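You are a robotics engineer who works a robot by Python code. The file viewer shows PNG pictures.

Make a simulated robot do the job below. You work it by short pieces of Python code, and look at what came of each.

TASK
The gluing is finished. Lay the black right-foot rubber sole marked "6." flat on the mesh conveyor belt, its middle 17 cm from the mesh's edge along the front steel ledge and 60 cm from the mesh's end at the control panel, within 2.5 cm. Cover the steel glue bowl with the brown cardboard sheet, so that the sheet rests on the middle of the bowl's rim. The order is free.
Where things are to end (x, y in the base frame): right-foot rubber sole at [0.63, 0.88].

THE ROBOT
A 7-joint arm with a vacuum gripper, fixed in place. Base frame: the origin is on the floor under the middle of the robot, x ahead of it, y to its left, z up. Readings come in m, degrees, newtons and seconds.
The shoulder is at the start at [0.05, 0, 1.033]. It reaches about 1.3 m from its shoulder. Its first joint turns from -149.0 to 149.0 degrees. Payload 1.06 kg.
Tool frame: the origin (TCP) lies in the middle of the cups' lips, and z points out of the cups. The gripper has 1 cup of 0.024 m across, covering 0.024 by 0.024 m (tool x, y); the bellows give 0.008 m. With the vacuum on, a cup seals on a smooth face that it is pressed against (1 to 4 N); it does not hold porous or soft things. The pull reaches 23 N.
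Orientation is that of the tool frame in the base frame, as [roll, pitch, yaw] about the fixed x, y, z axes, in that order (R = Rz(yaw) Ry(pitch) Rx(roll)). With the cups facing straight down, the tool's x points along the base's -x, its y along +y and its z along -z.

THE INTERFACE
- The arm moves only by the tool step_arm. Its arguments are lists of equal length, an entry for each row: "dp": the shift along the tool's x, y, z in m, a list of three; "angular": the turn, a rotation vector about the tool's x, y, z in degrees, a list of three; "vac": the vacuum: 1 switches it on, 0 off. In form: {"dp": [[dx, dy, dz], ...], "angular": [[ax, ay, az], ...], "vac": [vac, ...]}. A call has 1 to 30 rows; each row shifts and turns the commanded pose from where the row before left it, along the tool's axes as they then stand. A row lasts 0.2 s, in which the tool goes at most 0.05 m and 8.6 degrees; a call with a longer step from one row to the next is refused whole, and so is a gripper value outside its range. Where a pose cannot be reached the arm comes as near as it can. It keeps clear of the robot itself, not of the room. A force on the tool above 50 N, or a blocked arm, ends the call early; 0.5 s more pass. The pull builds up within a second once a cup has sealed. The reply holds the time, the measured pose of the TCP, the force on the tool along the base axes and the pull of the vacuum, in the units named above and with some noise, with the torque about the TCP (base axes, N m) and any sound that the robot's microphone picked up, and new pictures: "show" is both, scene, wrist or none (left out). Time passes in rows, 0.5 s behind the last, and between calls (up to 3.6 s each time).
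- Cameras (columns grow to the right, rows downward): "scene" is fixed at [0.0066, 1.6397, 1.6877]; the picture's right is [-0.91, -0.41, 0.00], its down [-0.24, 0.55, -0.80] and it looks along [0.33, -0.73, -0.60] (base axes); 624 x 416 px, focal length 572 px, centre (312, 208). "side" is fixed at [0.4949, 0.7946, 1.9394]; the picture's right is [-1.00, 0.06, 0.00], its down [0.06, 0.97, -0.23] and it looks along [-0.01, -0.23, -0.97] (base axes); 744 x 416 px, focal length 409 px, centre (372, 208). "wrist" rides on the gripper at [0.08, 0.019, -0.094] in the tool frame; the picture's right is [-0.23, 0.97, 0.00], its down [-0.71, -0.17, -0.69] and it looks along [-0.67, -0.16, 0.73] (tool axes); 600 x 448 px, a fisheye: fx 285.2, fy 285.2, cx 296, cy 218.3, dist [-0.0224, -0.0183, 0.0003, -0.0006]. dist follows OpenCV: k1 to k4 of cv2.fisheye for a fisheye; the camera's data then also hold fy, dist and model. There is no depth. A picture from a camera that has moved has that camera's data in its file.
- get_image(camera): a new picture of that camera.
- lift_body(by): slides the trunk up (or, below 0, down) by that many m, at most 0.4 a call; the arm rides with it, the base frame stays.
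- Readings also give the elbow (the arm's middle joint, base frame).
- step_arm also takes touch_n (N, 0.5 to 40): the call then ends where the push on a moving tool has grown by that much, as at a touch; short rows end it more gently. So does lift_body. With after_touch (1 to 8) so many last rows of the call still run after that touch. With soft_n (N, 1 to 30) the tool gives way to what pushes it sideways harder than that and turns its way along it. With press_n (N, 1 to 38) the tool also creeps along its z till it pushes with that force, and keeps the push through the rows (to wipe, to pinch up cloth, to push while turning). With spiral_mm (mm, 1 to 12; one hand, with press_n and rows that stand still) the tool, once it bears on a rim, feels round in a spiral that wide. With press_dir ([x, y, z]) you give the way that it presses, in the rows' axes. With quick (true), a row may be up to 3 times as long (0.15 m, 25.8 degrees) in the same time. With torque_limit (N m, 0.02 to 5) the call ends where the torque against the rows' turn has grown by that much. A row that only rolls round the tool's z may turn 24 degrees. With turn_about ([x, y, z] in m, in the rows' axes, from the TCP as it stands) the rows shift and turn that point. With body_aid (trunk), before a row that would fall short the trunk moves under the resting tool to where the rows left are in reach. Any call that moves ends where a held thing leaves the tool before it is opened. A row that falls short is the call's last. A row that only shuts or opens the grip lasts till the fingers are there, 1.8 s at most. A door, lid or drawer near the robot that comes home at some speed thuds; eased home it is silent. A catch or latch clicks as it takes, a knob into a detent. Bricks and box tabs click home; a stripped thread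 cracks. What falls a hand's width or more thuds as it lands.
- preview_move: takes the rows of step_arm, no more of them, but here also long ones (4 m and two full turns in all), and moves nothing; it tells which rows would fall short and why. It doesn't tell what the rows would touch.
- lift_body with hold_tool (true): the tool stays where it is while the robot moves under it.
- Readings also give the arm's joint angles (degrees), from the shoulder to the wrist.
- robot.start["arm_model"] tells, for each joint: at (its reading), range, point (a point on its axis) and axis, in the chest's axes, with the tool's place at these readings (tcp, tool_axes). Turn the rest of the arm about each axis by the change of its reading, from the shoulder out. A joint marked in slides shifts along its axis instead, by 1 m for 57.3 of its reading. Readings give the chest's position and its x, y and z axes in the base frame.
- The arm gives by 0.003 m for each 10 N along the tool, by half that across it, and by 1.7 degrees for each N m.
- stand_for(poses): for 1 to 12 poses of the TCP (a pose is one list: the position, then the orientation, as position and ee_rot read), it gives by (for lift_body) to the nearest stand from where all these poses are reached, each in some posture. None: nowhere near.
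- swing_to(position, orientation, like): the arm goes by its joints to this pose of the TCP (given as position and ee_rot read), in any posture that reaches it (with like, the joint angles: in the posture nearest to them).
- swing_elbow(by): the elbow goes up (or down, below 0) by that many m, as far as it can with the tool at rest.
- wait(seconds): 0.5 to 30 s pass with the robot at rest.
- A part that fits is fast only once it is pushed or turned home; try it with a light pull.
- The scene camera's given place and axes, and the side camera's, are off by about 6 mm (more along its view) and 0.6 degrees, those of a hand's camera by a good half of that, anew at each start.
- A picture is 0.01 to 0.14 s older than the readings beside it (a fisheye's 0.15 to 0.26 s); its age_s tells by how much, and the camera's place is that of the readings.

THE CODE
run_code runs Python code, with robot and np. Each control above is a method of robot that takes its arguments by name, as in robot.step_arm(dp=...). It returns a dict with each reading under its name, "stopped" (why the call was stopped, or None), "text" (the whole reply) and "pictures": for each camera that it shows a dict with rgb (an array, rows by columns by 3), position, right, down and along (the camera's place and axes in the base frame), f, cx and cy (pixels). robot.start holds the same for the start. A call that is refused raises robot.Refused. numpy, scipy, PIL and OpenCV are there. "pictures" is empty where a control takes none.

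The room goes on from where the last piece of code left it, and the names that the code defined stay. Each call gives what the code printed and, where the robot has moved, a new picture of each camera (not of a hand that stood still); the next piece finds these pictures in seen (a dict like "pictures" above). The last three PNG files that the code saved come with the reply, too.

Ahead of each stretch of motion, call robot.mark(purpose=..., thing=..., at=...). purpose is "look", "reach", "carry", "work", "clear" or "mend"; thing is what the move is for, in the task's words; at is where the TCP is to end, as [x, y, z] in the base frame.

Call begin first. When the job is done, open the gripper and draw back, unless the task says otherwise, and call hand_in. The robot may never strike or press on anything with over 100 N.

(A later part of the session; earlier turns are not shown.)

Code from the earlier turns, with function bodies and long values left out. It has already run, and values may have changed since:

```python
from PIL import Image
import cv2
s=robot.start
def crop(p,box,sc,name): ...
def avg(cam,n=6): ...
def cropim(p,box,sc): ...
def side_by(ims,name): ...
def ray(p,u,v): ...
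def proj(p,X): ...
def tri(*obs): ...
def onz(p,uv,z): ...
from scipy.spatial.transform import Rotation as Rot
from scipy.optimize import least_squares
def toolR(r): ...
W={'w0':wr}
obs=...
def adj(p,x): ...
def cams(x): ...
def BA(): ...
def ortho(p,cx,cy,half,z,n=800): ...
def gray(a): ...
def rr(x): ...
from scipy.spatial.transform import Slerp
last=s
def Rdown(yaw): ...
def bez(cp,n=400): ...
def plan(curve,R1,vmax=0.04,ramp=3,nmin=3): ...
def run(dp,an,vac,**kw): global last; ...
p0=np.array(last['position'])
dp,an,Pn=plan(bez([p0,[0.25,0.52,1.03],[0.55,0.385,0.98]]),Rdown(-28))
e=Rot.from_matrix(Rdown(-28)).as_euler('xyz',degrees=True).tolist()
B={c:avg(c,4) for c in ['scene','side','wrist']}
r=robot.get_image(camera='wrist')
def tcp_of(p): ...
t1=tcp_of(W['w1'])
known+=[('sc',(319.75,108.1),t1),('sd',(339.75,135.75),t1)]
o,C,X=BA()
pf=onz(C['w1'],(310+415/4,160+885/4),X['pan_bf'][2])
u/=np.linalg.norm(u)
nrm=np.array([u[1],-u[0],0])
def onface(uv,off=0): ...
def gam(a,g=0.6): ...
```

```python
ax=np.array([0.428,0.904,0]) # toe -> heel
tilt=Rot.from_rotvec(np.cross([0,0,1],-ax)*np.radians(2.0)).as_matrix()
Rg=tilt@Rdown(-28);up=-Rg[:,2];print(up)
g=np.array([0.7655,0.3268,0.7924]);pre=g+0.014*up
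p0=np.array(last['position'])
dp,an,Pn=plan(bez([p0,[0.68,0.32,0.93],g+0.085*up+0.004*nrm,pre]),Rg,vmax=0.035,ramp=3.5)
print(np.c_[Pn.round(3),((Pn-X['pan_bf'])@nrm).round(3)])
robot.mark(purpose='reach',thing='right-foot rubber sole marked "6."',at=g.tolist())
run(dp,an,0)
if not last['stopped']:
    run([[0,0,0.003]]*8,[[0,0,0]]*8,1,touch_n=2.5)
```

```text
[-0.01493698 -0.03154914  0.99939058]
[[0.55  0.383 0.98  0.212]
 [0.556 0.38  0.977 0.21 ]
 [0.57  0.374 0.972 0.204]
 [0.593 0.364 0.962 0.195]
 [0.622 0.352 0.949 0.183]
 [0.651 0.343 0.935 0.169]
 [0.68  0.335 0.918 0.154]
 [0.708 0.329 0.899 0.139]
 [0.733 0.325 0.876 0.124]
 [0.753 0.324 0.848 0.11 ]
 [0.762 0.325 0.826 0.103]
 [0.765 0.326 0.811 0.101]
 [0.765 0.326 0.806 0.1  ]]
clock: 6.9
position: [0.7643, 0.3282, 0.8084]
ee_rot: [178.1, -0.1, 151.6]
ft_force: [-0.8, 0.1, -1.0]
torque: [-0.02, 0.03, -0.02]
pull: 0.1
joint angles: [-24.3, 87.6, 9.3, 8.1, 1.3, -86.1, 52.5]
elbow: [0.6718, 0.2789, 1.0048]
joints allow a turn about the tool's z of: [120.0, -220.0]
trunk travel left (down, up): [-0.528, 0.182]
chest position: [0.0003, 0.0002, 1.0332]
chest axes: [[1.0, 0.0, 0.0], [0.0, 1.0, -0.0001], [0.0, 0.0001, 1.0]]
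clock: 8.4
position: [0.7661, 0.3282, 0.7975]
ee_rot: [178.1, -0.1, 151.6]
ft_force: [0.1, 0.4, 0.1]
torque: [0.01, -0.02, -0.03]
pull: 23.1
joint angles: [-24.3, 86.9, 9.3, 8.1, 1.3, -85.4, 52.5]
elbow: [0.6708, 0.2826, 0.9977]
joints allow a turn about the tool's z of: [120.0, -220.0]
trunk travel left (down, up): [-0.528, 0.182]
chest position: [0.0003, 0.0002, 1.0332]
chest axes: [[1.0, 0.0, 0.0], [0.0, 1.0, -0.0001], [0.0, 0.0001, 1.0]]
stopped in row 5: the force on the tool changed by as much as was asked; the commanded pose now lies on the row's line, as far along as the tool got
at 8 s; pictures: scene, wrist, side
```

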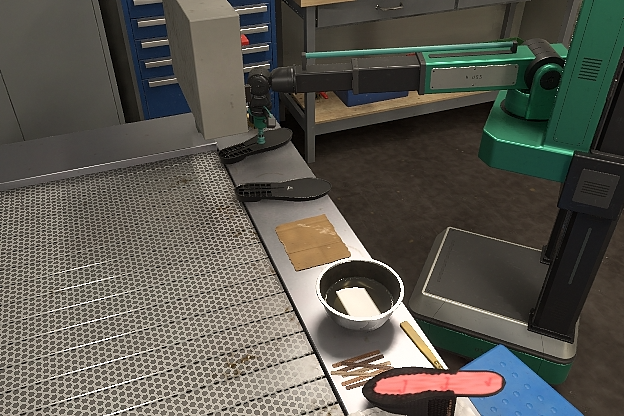

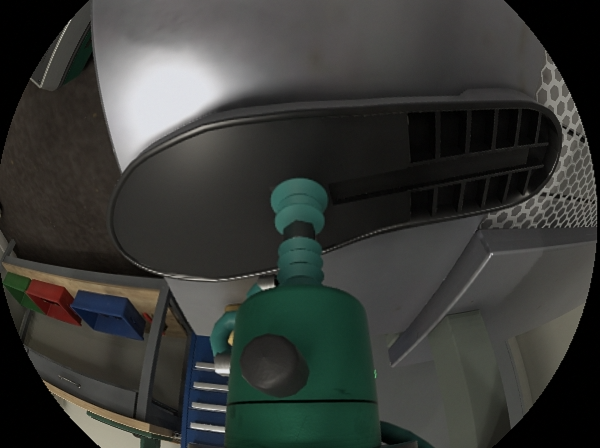

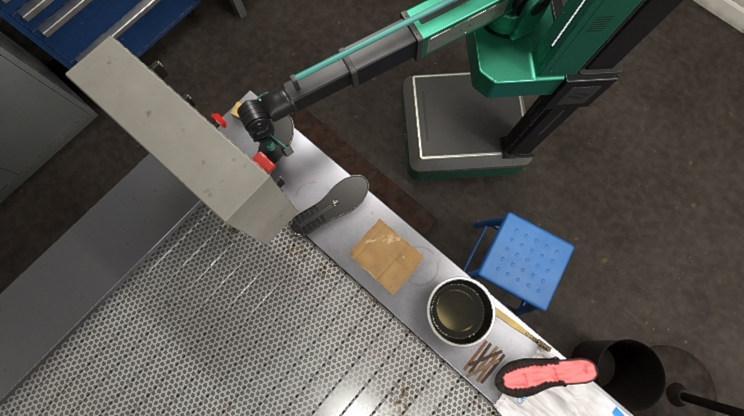

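```python
wg=adj(seen['wrist'],o.x[12:18]);tg=tcp_of(seen['wrist']);print(tg)
Rgrasp=toolR(last)
Image.fromarray(gam(ortho(wg,tg[0],tg[1],0.2,0.798))).save('a.png')
p0=np.array(last['position'])
pl=p0+0.03*nrm-0.025*u+[0,0,0.065]
dp,an,Pn=plan(bez([p0,p0+[0,0,0.03]+0.003*nrm,pl]),Rgrasp,vmax=0.02,ramp=2.5)
robot.mark(purpose='carry',thing='right-foot rubber sole marked "6."',at=[0.62,0.866,0.79])
run(dp,an,1)
```

```text
[0.76576477 0.32953346 0.79775878]
clock: 10.1
position: [0.726, 0.323, 0.8627]
ee_rot: [178.1, -0.1, 151.6]
ft_force: [0.6, 0.2, -1.4]
torque: [-0.02, 0.03, 0.03]
pull: 22.6
joint angles: [-25.2, 91.7, 8.2, 7.0, 1.2, -90.3, 53.5]
elbow: [0.6354, 0.2756, 1.0535]
joints allow a turn about the tool's z of: [110.0, -220.0]
trunk travel left (down, up): [-0.528, 0.182]
chest position: [0.0003, 0.0002, 1.0332]
chest axes: [[1.0, 0.0, 0.0], [0.0, 1.0, -0.0001], [0.0, 0.0001, 1.0]]
at 10 s; pictures: scene, wrist, side, a.png
```

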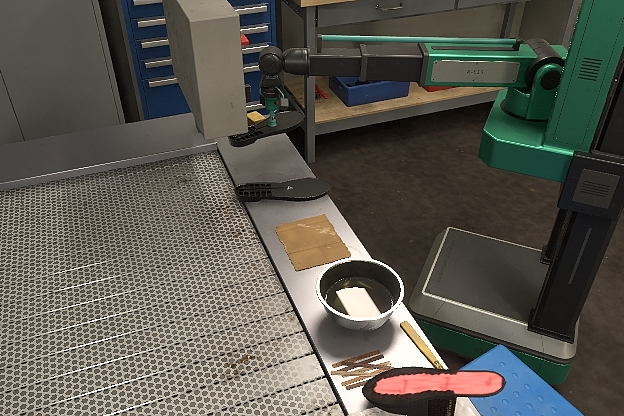

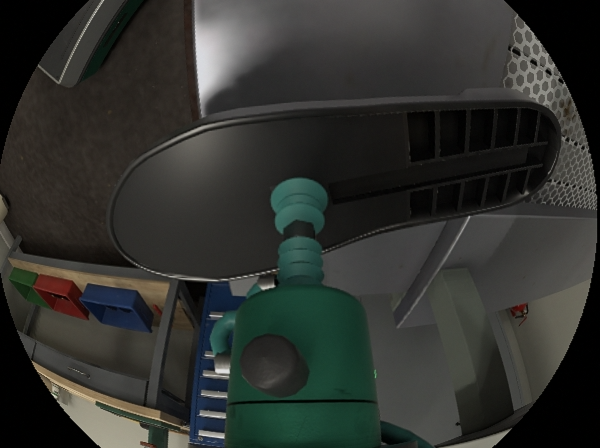

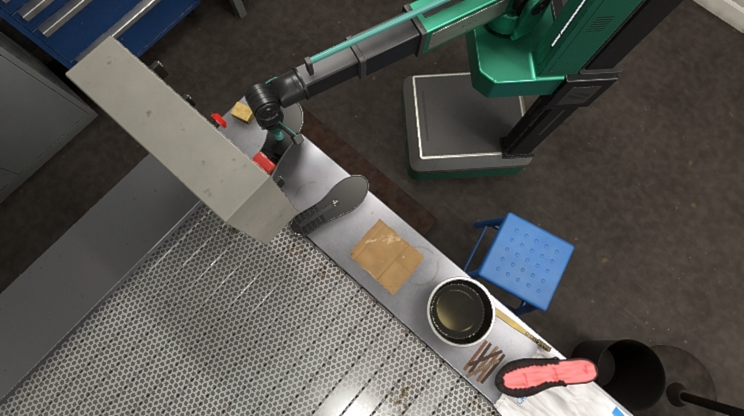

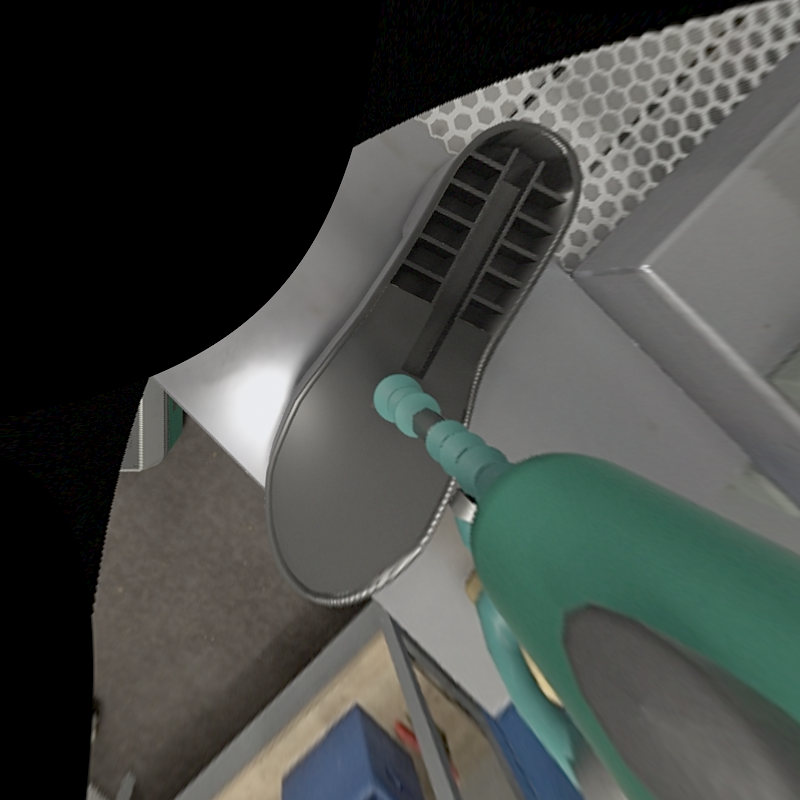

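```python
def ab(a,b,z):
    q=X['pan_bf']+a*u+b*nrm;q[2]=z;return q
p0=np.array(last['position']);pt=np.array([0.620,0.869,0.803])
cv=bez([p0,ab(-0.04,0.16,0.875),ab(-0.2,0.14,0.875),pt+[0,0,0.065],pt])
dp,an,Pn=plan(cv,Rgrasp,vmax=0.038,ramp=4)
print(len(dp));print(np.c_[Pn.round(3),((Pn-X['pan_bf'])@u).round(3),((Pn-X['pan_bf'])@nrm).round(3)])
aa=(Pn-X['pan_bf'])@u;bb=(Pn-X['pan_bf'])@nrm
cl=np.hypot(np.minimum(aa,0),np.where(bb>0,bb,np.minimum(bb+0.11,0)));print('clear',cl.min())
pv=robot.preview_move(dp=dp,angular=an,vac=[1]*len(dp))['text'];print(pv)
if cl.min()>0.12 and 'every row' in pv:
    robot.mark(purpose='carry',thing='right-foot rubber sole marked "6."',at=[0.62,0.869,0.79])
    run(dp,an,1)
    if not last['stopped']: run([[0,0,0.003]]*8,[[0,0,0]]*8,1,touch_n=2.5)
```

```text
22
[[ 0.726  0.323  0.863  0.223  0.13 ]
 [ 0.721  0.327  0.863  0.216  0.131]
 [ 0.709  0.337  0.864  0.201  0.133]
 [ 0.69   0.352  0.865  0.177  0.135]
 [ 0.665  0.374  0.866  0.143  0.137]
 [ 0.638  0.399  0.868  0.107  0.139]
 [ 0.613  0.425  0.869  0.071  0.138]
 [ 0.589  0.452  0.87   0.035  0.135]
 [ 0.568  0.482  0.871 -0.001  0.129]
 [ 0.551  0.514  0.871 -0.036  0.119]
 [ 0.537  0.547  0.871 -0.069  0.104]
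 [ 0.529  0.582  0.87  -0.1    0.085]
 [ 0.526  0.619  0.869 -0.128  0.062]
 [ 0.527  0.655  0.867 -0.152  0.035]
 [ 0.533  0.69   0.865 -0.173  0.006]
 [ 0.543  0.725  0.861 -0.191 -0.026]
 [ 0.556  0.759  0.856 -0.205 -0.059]
 [ 0.571  0.791  0.85  -0.217 -0.092]
 [ 0.588  0.822  0.842 -0.227 -0.126]
 [ 0.604  0.847  0.831 -0.233 -0.155]
 [ 0.615  0.863  0.819 -0.236 -0.174]
 [ 0.62   0.869  0.807 -0.238 -0.181]
 [ 0.62   0.869  0.803 -0.238 -0.182]]
clear 0.12422826326236387
every row is in reach
clock: 14.8
position: [0.6187, 0.8693, 0.8038]
ee_rot: [178.1, -0.1, 151.6]
ft_force: [0.0, 0.5, -1.2]
torque: [-0.04, 0.05, 0.01]
pull: 22.7
joint angles: [-56.8, 88.0, 16.3, 15.4, 0.3, -86.1, 85.0]
elbow: [0.5586, 0.7812, 0.9977]
joints allow a turn about the tool's z of: [80.0, -250.0]
trunk travel left (down, up): [-0.528, 0.182]
chest position: [0.0003, 0.0003, 1.0332]
chest axes: [[1.0, 0.0, 0.0], [0.0, 1.0, -0.0002], [0.0, 0.0002, 1.0]]
clock: 16.9
position: [0.618, 0.8713, 0.787]
ee_rot: [177.9, -0.1, 151.6]
ft_force: [0.3, 0.2, 0.1]
torque: [0.05, -0.07, 0.03]
pull: 22.5
joint angles: [-56.8, 87.1, 16.4, 15.4, 0.3, -85.0, 85.1]
elbow: [0.561, 0.7787, 0.9881]
joints allow a turn about the tool's z of: [80.0, -250.0]
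trunk travel left (down, up): [-0.528, 0.182]
chest position: [0.0002, 0.0002, 1.0332]
chest axes: [[1.0, 0.0, 0.0001], [0.0, 1.0, -0.0001], [-0.0001, 0.0001, 1.0]]
stopped in row 8: the force on the tool changed by as much as was asked; the commanded pose now lies on the row's line, as far along as the tool got
at 17 s; pictures: scene, wrist, side
```

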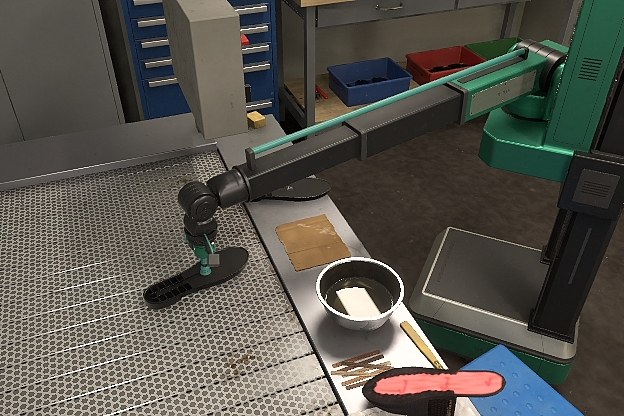

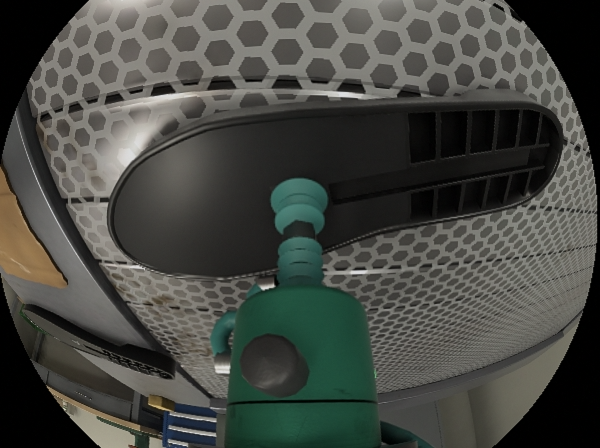

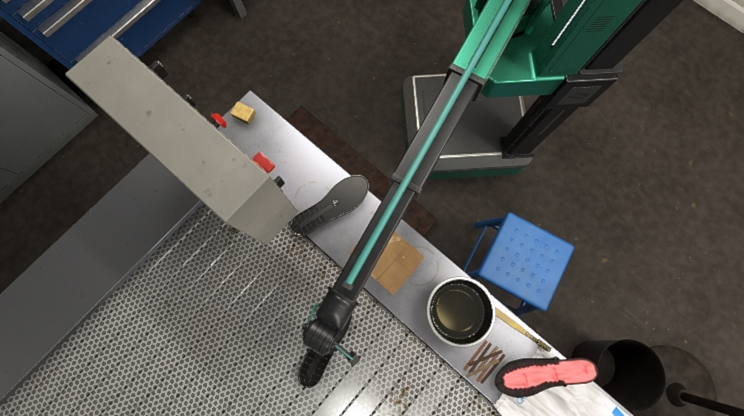

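```python
def cardfit(p,cx,cy,z):
    im=ortho(p,cx,cy,0.15,z,600).astype(int)
    m=((im[...,0]-im[...,2])>35).astype(np.uint8)
    m=cv2.morphologyEx(m,cv2.MORPH_OPEN,np.ones((7,7),np.uint8))
    n,l,st,ce=cv2.connectedComponentsWithStats(m);i=1+st[1:,4].argmax()
    cn=max(cv2.findContours((l==i).astype(np.uint8),cv2.RETR_EXTERNAL,cv2.CHAIN_APPROX_NONE)[0],key=len)
    M=cv2.moments(cn);k=0.3/599;rc=cv2.minAreaRect(cn)
    return np.round([cx-.15+k*M['m10']/M['m00'],cy+.15-k*M['m01']/M['m00'],cx-.15+k*rc[0][0],cy+.15-k*rc[0][1],rc[1][0]*k,rc[1][1]*k,rc[2]],4)
cf=cardfit(C['sd'],0.44,0.67,0.7805);print(cf,cardfit(C['sc'],0.44,0.67,0.7805))
p0=np.array(last['position'])
robot.mark(purpose='clear',thing='right-foot rubber sole marked "6."',at=p0.tolist())
run([[0,0,0]]*2,[[0,0,0]]*2,0)
if last['pull']<1:
    p0=np.array(last['position']);pc=np.array([cf[0],cf[1],0.797])
    dp,an,Pn=plan(bez([p0,p0+[0,0,0.085],pc+[0,0,0.085],pc]),Rdown(-28),vmax=0.036,ramp=3.5)
    print(Pn.round(3))
    robot.mark(purpose='reach',thing='brown cardboard sheet',at=[float(cf[0]),float(cf[1]),0.782])
    run(dp,an,0)
```

```text
[ 0.4451  0.6739  0.4456  0.6737  0.175   0.1431 44.731 ] [ 0.4463  0.6723  0.4459  0.6728  0.1802  0.1453 44.5659]
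clock: 17.8
position: [0.6179, 0.8715, 0.7867]
ee_rot: [177.9, -0.1, 151.6]
ft_force: [-0.6, -0.3, 0.0]
mean force: [0.15, -0.04, 0.19]
torque: [-0.03, 0.02, 0.0]
pull: 0.0
joint angles: [-56.8, 87.1, 16.4, 15.4, 0.3, -85.0, 85.1]
elbow: [0.561, 0.7787, 0.9881]
joints allow a turn about the tool's z of: [80.0, -250.0]
trunk travel left (down, up): [-0.528, 0.182]
chest position: [0.0003, 0.0003, 1.0332]
chest axes: [[1.0, 0.0, 0.0], [0.0, 1.0, -0.0002], [0.0, 0.0002, 1.0]]
[[0.618 0.872 0.787]
 [0.618 0.871 0.793]
 [0.614 0.867 0.808]
 [0.602 0.854 0.826]
 [0.583 0.832 0.841]
 [0.563 0.808 0.85 ]
 [0.541 0.784 0.855]
 [0.52  0.76  0.856]
 [0.499 0.735 0.853]
 [0.478 0.711 0.846]
 [0.458 0.689 0.832]
 [0.448 0.677 0.815]
 [0.445 0.674 0.802]
 [0.445 0.674 0.797]]
clock: 20.8
position: [0.4459, 0.6728, 0.7974]
ee_rot: [-179.9, 0.2, 151.9]
ft_force: [-0.1, 0.3, -1.0]
torque: [0.02, 0.0, 0.05]
pull: 0.1
joint angles: [-59.5, 86.9, 9.1, 8.2, -0.1, -86.9, 87.5]
elbow: [0.3963, 0.5877, 0.9963]
joints allow a turn about the tool's z of: [80.0, -260.0]
trunk travel left (down, up): [-0.528, 0.182]
chest position: [0.0002, 0.0003, 1.0332]
chest axes: [[1.0, 0.0, 0.0001], [0.0, 1.0, -0.0002], [-0.0001, 0.0002, 1.0]]
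at 21 s; pictures: scene, wrist, side
```

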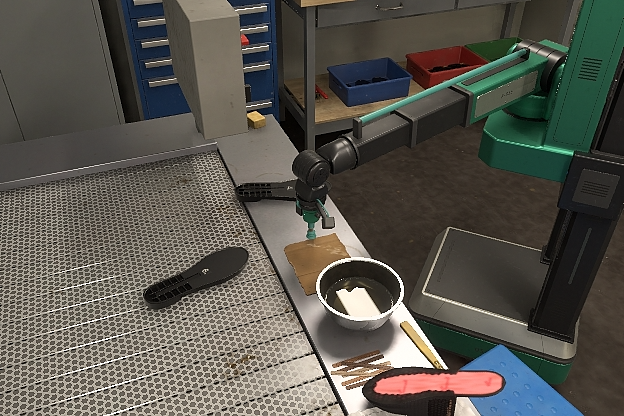

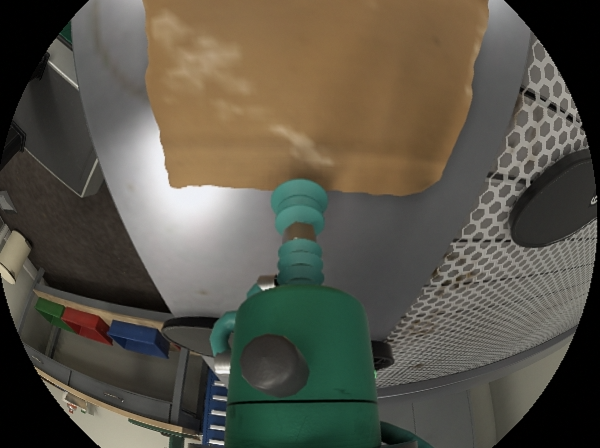

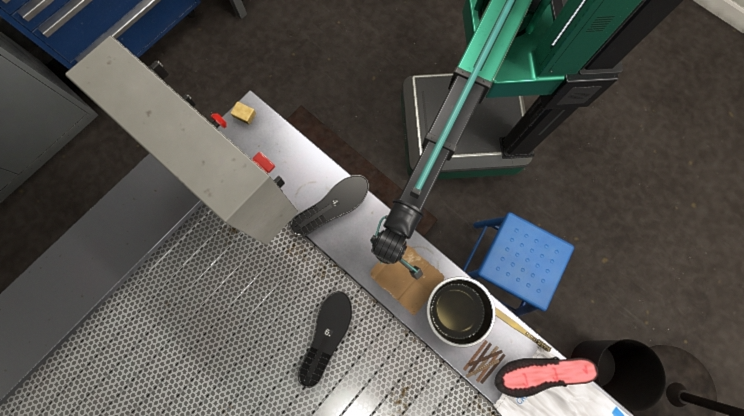

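```python
first=dict(seen)
D={c:avg(c,4) for c in ['scene','side','wrist']}
def cal(Dd): return {'sc':adj(Dd['scene'],o.x[:6]),'sd':adj(Dd['side'],o.x[6:12]),'w':adj(Dd['wrist'],o.x[12:18])}
E=cal(D);F=cal(first)
for Q in (F,E): print(cardfit(Q['sd'],0.39,0.73,0.7805),cardfit(Q['sc'],0.39,0.73,0.7805))
side_by([Image.fromarray(ortho(C['sd'],0.36,0.75,0.2,0.7805)),Image.fromarray(ortho(E['sd'],0.36,0.75,0.2,0.7805))],'a.png')
side_by([Image.fromarray(ortho(E['sc'],0.36,0.75,0.2,0.7805)),Image.fromarray(ortho(E['w'],0.36,0.75,0.2,0.7805))],'b.png')
side_by([Image.fromarray(gam(ortho(E['sd'],0.63,0.88,0.2,0.787))),Image.fromarray(gam(ortho(E['sc'],0.63,0.88,0.2,0.787)))],'c.png')
```

```text
[ 0.3898  0.7441  0.3921  0.7319  0.1711  0.1424 45.    ] [ 0.4148  0.7219  0.3931  0.7301  0.1743  0.1466 44.0906]
[ 0.3899  0.7441  0.3923  0.7318  0.171   0.142  44.8134] [ 0.4148  0.7219  0.3929  0.7304  0.1743  0.1467 44.073 ]
at 21 s; pictures: a.png, b.png, c.png
```

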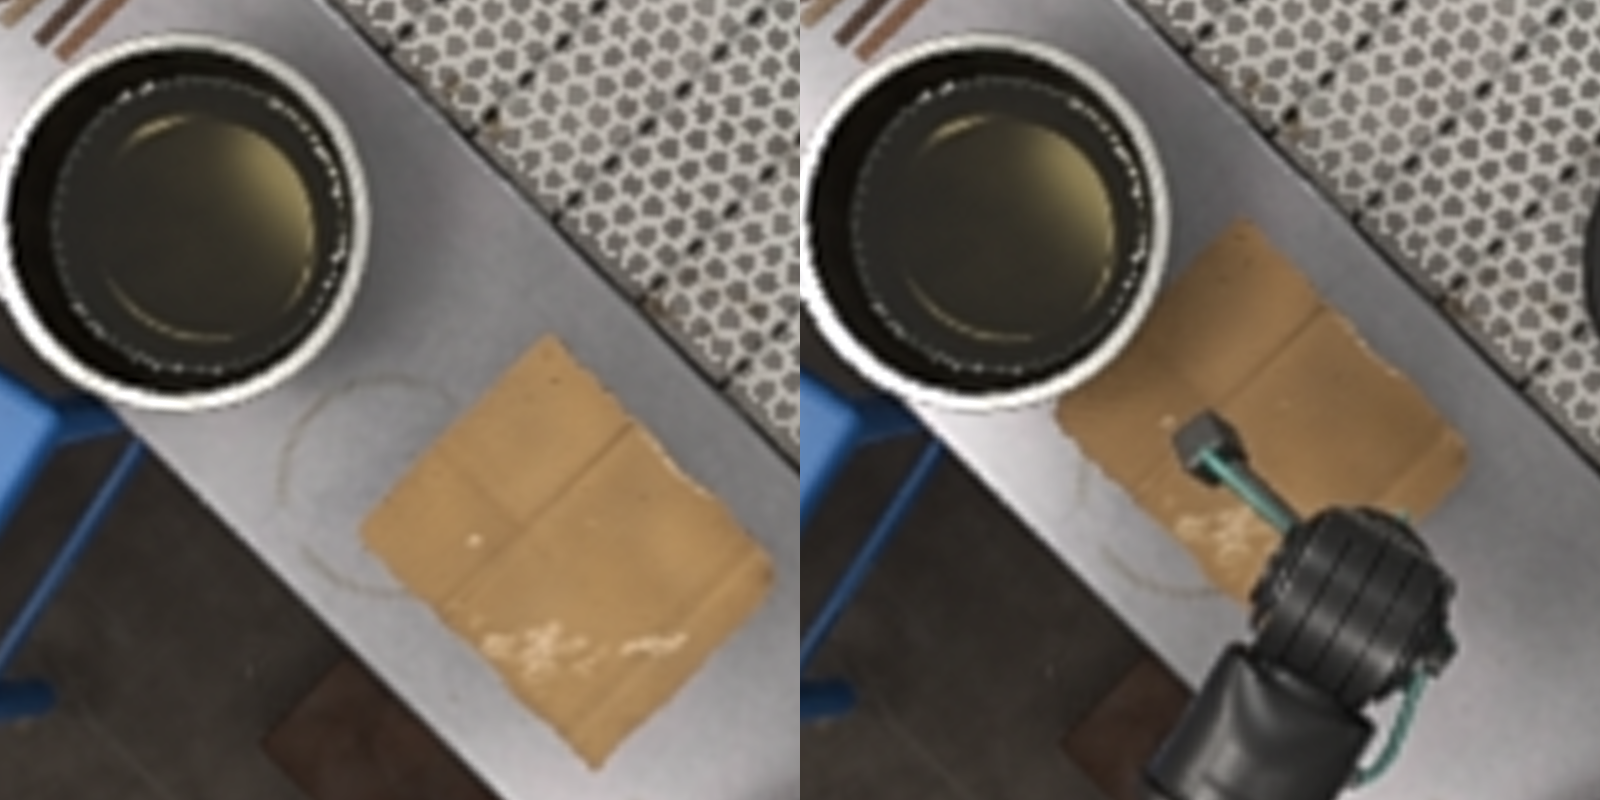

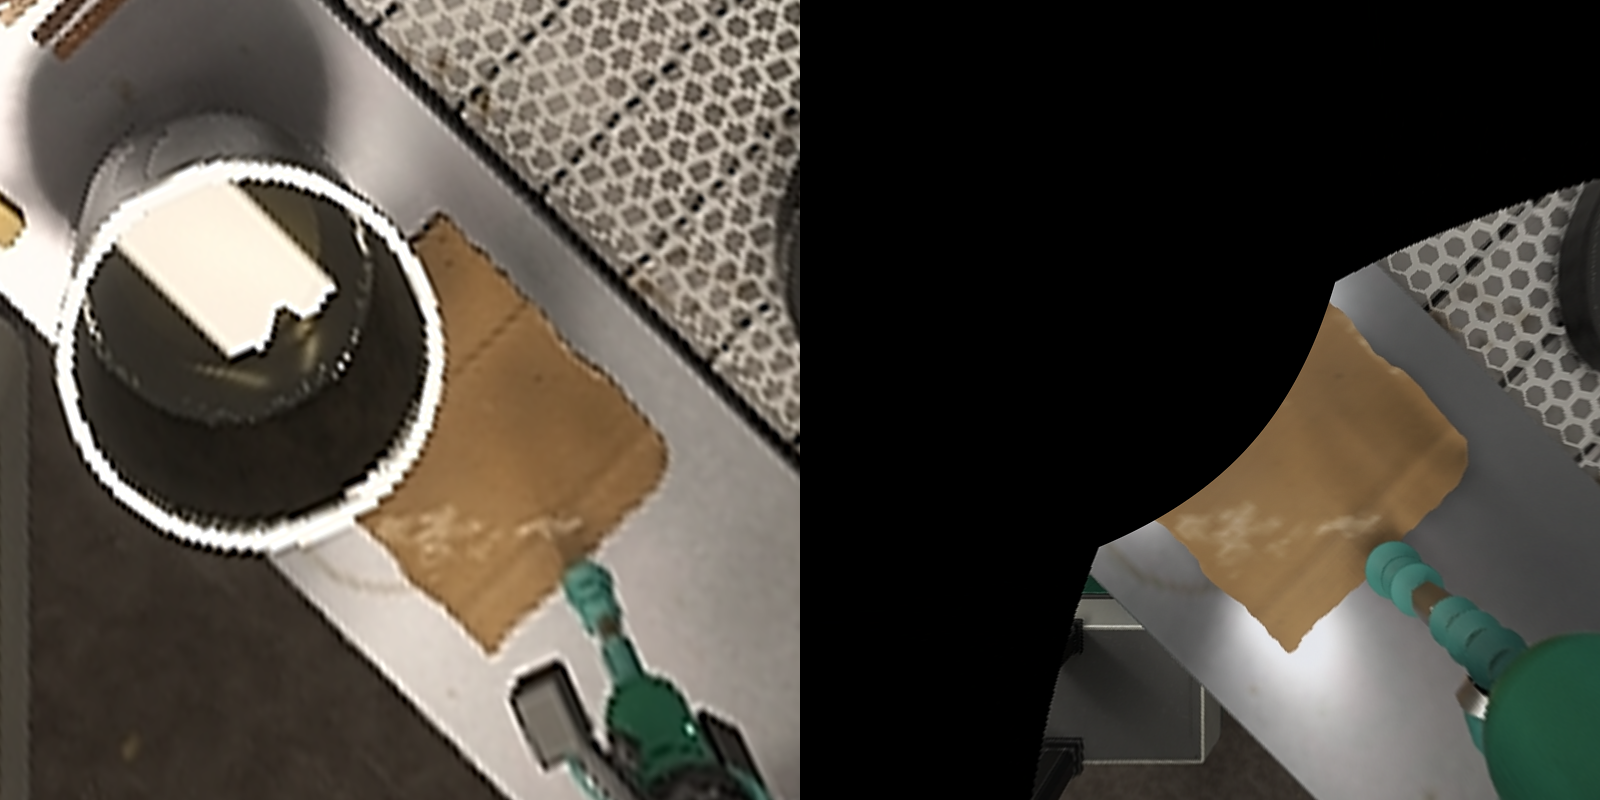

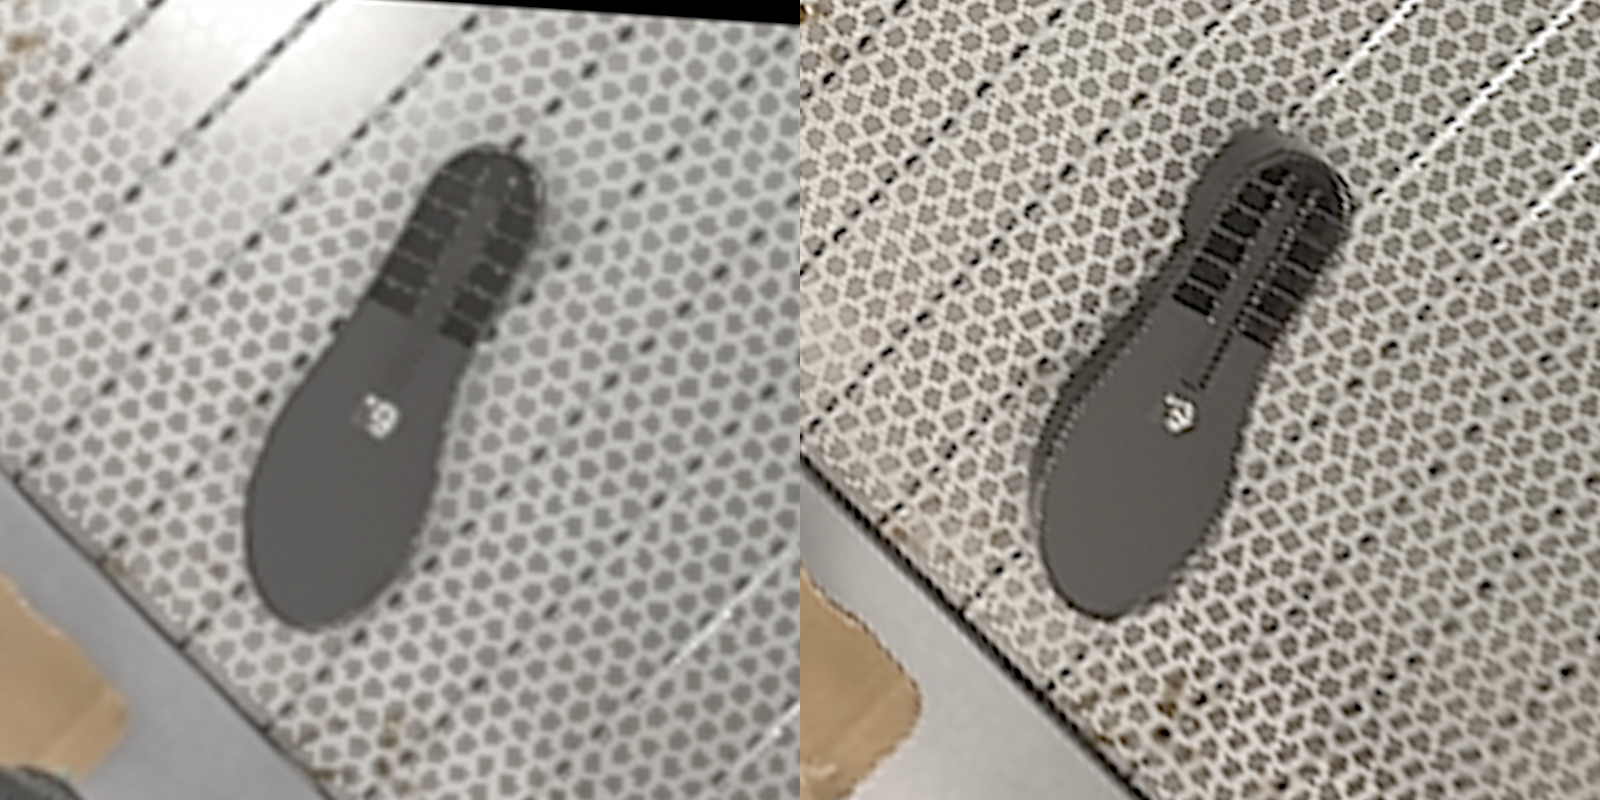

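```python
p0=np.array(last['position']);pc=np.array([0.3913,0.7330,0.792])
dp,an,Pn=plan(bez([p0,pc+[0.008,-0.008,0.016],pc]),Rdown(28),vmax=0.03,ramp=2.5,nmin=9)
print(len(dp),np.linalg.norm(an,axis=1).max())
robot.mark(purpose='reach',thing='brown cardboard sheet',at=[0.391,0.733,0.781])
run(dp,an,0,show='scene')
chk=cardfit(adj(last['pictures']['scene'],o.x[:6]),0.39,0.73,0.7805);print(chk)
if not last['stopped'] and np.hypot(chk[2]-0.393,chk[3]-0.730)<0.008:
    run([[0,0,0.003]]*7,[[0,0,0]]*7,1,touch_n=2.5)
```

```text
9 8.298902955367218
clock: 22.9
position: [0.3926, 0.7318, 0.7916]
ee_rot: [180.0, 0.2, -151.8]
ft_force: [-0.6, 1.2, 0.3]
torque: [0.03, 0.03, 0.0]
pull: 0.0
joint angles: [-64.9, 86.6, 9.9, 9.0, 0.0, -86.4, 36.6]
elbow: [0.3492, 0.6439, 0.9946]
joints allow a turn about the tool's z of: [130.0, -200.0]
trunk travel left (down, up): [-0.528, 0.182]
chest position: [0.0003, 0.0003, 1.0332]
chest axes: [[1.0, 0.0, 0.0], [0.0, 1.0, -0.0002], [0.0, 0.0002, 1.0]]
[ 0.4134  0.7322  0.3924  0.7306  0.1742  0.1463 44.768 ]
clock: 24.4
position: [0.3923, 0.7322, 0.7833]
ee_rot: [180.0, 0.2, -151.8]
ft_force: [-1.5, -0.8, -0.4]
torque: [-0.03, 0.02, -0.02]
pull: 23.1
joint angles: [-65.0, 86.0, 9.9, 9.0, 0.0, -85.8, 36.7]
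elbow: [0.3491, 0.64, 0.9828]
joints allow a turn about the tool's z of: [130.0, -200.0]
trunk travel left (down, up): [-0.528, 0.182]
chest position: [0.0002, 0.0002, 1.0332]
chest axes: [[1.0, 0.0, 0.0001], [0.0, 1.0, -0.0001], [-0.0001, 0.0001, 1.0]]
stopped in row 5: the force on the tool changed by as much as was asked; the commanded pose now lies on the row's line, as far along as the tool got
at 24 s; pictures: scene, wrist, side
```

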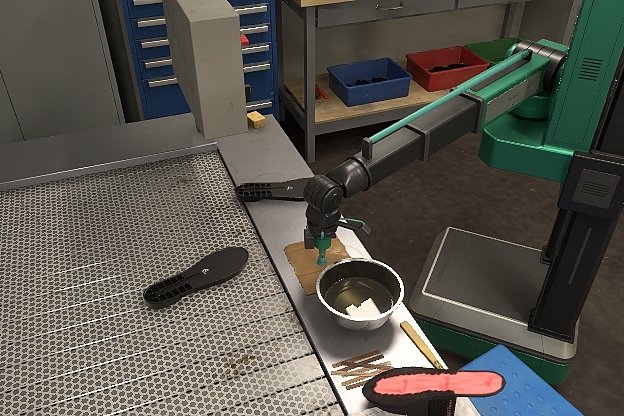

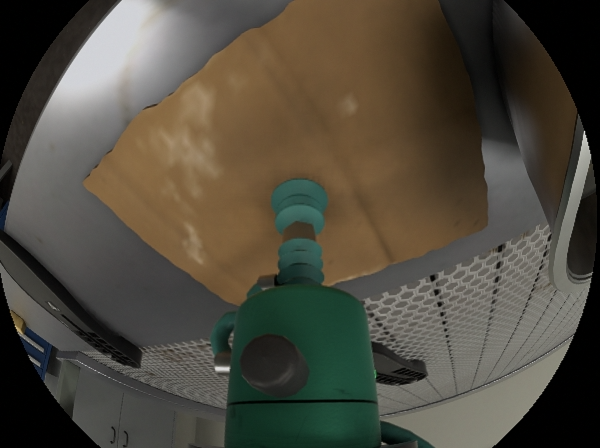

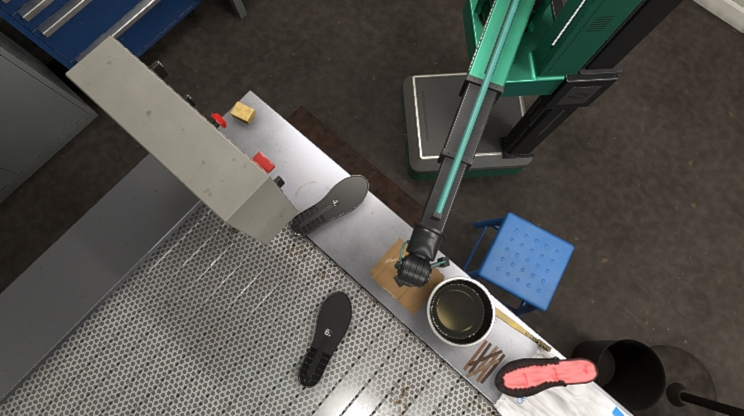

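```python
ob=least_squares(rr,[0.265,0.835,0.85,0.085]);bw=ob.x;print('bowl',bw.round(4))
G=cal(seen);tg2=tcp_of(seen['wrist']);print(tg2,cardfit(G['sd'],0.39,0.73,0.7805))
p0=np.array(last['position']);off=np.array([0.3913,0.7330])-tg2[:2];print('off',off)
away=np.array([0.74,-0.67,0]);pb=np.array([bw[0]-off[0],bw[1]-off[1],0.868])
cv=bez([p0,p0+0.03*away+[0,0,0.025],p0+0.085*away+[0,0,0.125],p0-0.02*away+[0,0,0.125],pb+[0,0,0.035],pb])
dp,an,Pn=plan(cv,Rdown(28),vmax=0.028,ramp=3.5)
gap=np.linalg.norm(Pn[:,:2]-bw[:2],axis=1)-0.088-0.09
print(np.c_[Pn.round(3),gap.round(3)])
bad=((Pn[:,2]>0.815)&(Pn[:,2]<0.866)&(gap<0.008)).any();print(bad)
if not bad:
    robot.mark(purpose='carry',thing='brown cardboard sheet',at=[float(pb[0]),float(pb[1]),0.853])
    run(dp,an,1)
    H=cal({c:avg(c,3) for c in ['scene','side','wrist']});z=last['position'][2]-0.002
    side_by([Image.fromarray(ortho(H['sd'],bw[0],bw[1],0.15,z,600)),Image.fromarray(ortho(H['sc'],bw[0],bw[1],0.15,z,600)),Image.fromarray(ortho(H['w'],bw[0],bw[1],0.15,z,600))],'a.png')
    side_by([Image.fromarray(cv2.circle(ortho(H[c],bw[0],bw[1],0.15,bw[2],600),(300,300),int(bw[3]*2000),(255,0,0),1)) for c in ['sd','sc','w']],'b.png')
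    print(cardfit(H['sd'],bw[0],bw[1],z),cardfit(H['sc'],bw[0],bw[1],z))
```

```text
bowl [0.2641 0.836  0.8461 0.0855]
[0.39124389 0.73269906 0.78311168] [ 0.408   0.7428  0.3936  0.7319  0.1709  0.141  44.297 ]
off [5.61054480e-05 3.00944468e-04]
[[ 0.392  0.732  0.783 -0.013]
 [ 0.395  0.729  0.787 -0.009]
 [ 0.402  0.724  0.797 -0.   ]
 [ 0.41   0.716  0.816  0.011]
 [ 0.414  0.712  0.843  0.017]
 [ 0.408  0.717  0.868  0.008]
 [ 0.39   0.732  0.885 -0.014]
 [ 0.37   0.749  0.893 -0.041]
 [ 0.349  0.766  0.896 -0.068]
 [ 0.328  0.784  0.896 -0.096]
 [ 0.306  0.802  0.894 -0.124]
 [ 0.285  0.819  0.888 -0.151]
 [ 0.271  0.83   0.88  -0.169]
 [ 0.265  0.835  0.872 -0.177]
 [ 0.264  0.836  0.868 -0.178]]
False
clock: 27.5
position: [0.2638, 0.8352, 0.8689]
ee_rot: [180.0, -0.3, -151.8]
ft_force: [-0.6, 0.0, 0.1]
torque: [-0.02, -0.04, 0.0]
pull: 22.9
joint angles: [-75.6, 91.9, 11.4, 10.6, 0.3, -92.0, 47.3]
elbow: [0.2405, 0.7381, 1.0598]
joints allow a turn about the tool's z of: [120.0, -220.0]
trunk travel left (down, up): [-0.528, 0.182]
chest position: [0.0002, 0.0002, 1.0332]
chest axes: [[1.0, 0.0, 0.0001], [0.0, 1.0, -0.0001], [-0.0001, 0.0001, 1.0]]
[ 0.2875  0.8403  0.2647  0.8443  0.1986  0.1403 51.7796] [ 0.2575  0.8482  0.2627  0.8363  0.1776  0.1459 44.7699]
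at 28 s; pictures: scene, wrist, side, a.png, b.png
```

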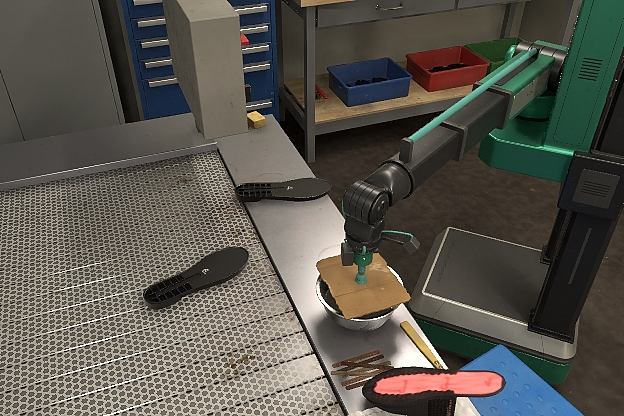

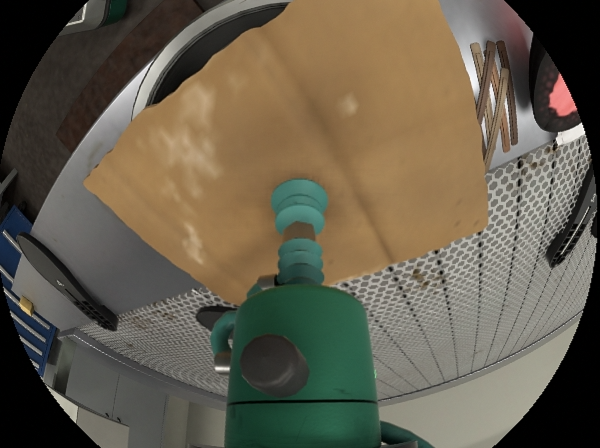

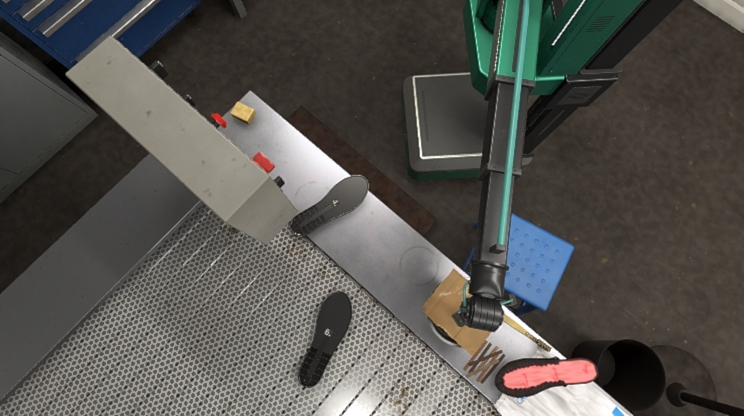

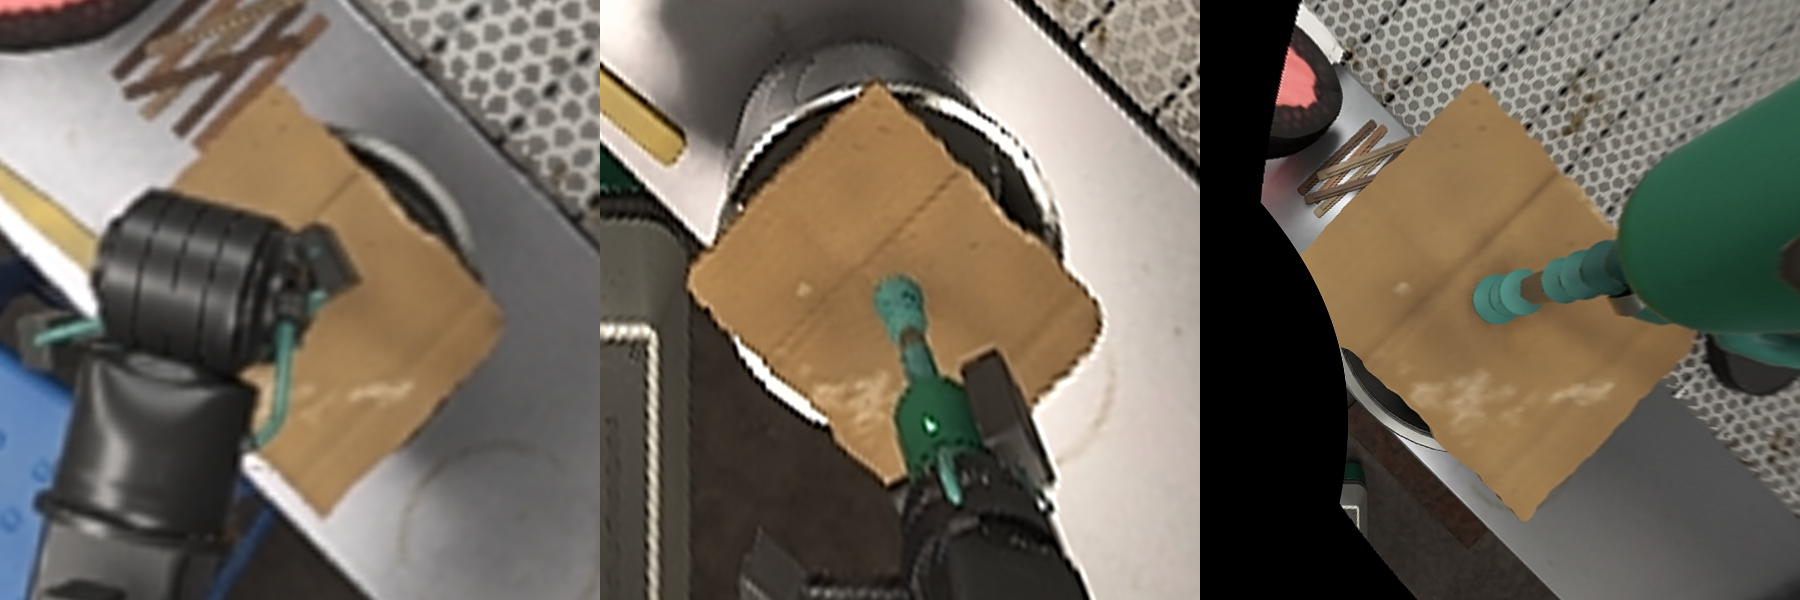

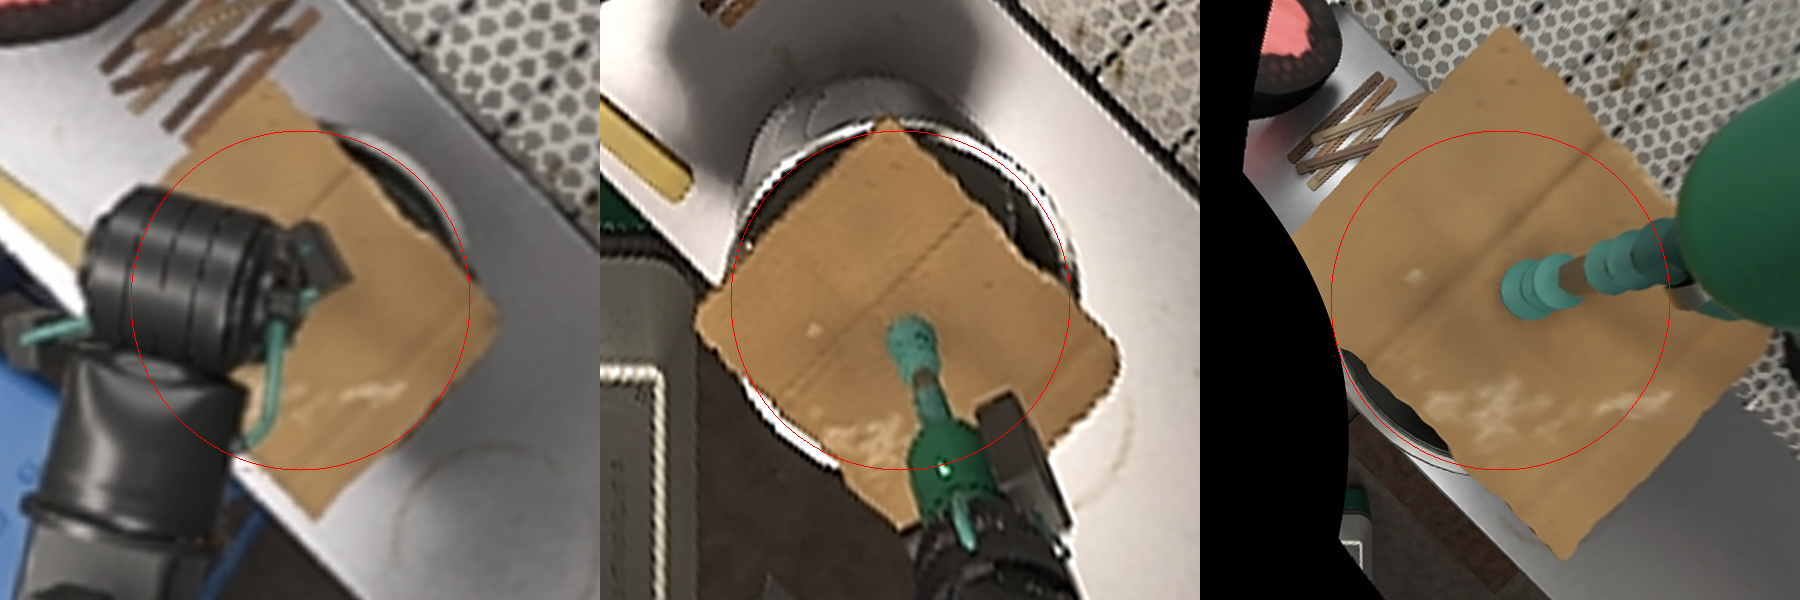

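```python
def oc(p): return Image.fromarray(cv2.circle(ortho(p,bw[0],bw[1],0.125,bw[2],750),(375,375),int(round(bw[3]*3000)),(255,0,0),1))
side_by([oc(C['sd']),oc(H['sd'])],'a.png');side_by([oc(C['sc']),oc(H['sc'])],'b.png');side_by([oc(C['w0']),oc(H['w'])],'c.png')
print(tcp_of({**seen['wrist']}))
```

```text
[0.26223621 0.83604722 0.8684784 ]
at 28 s; pictures: a.png, b.png, c.png
```

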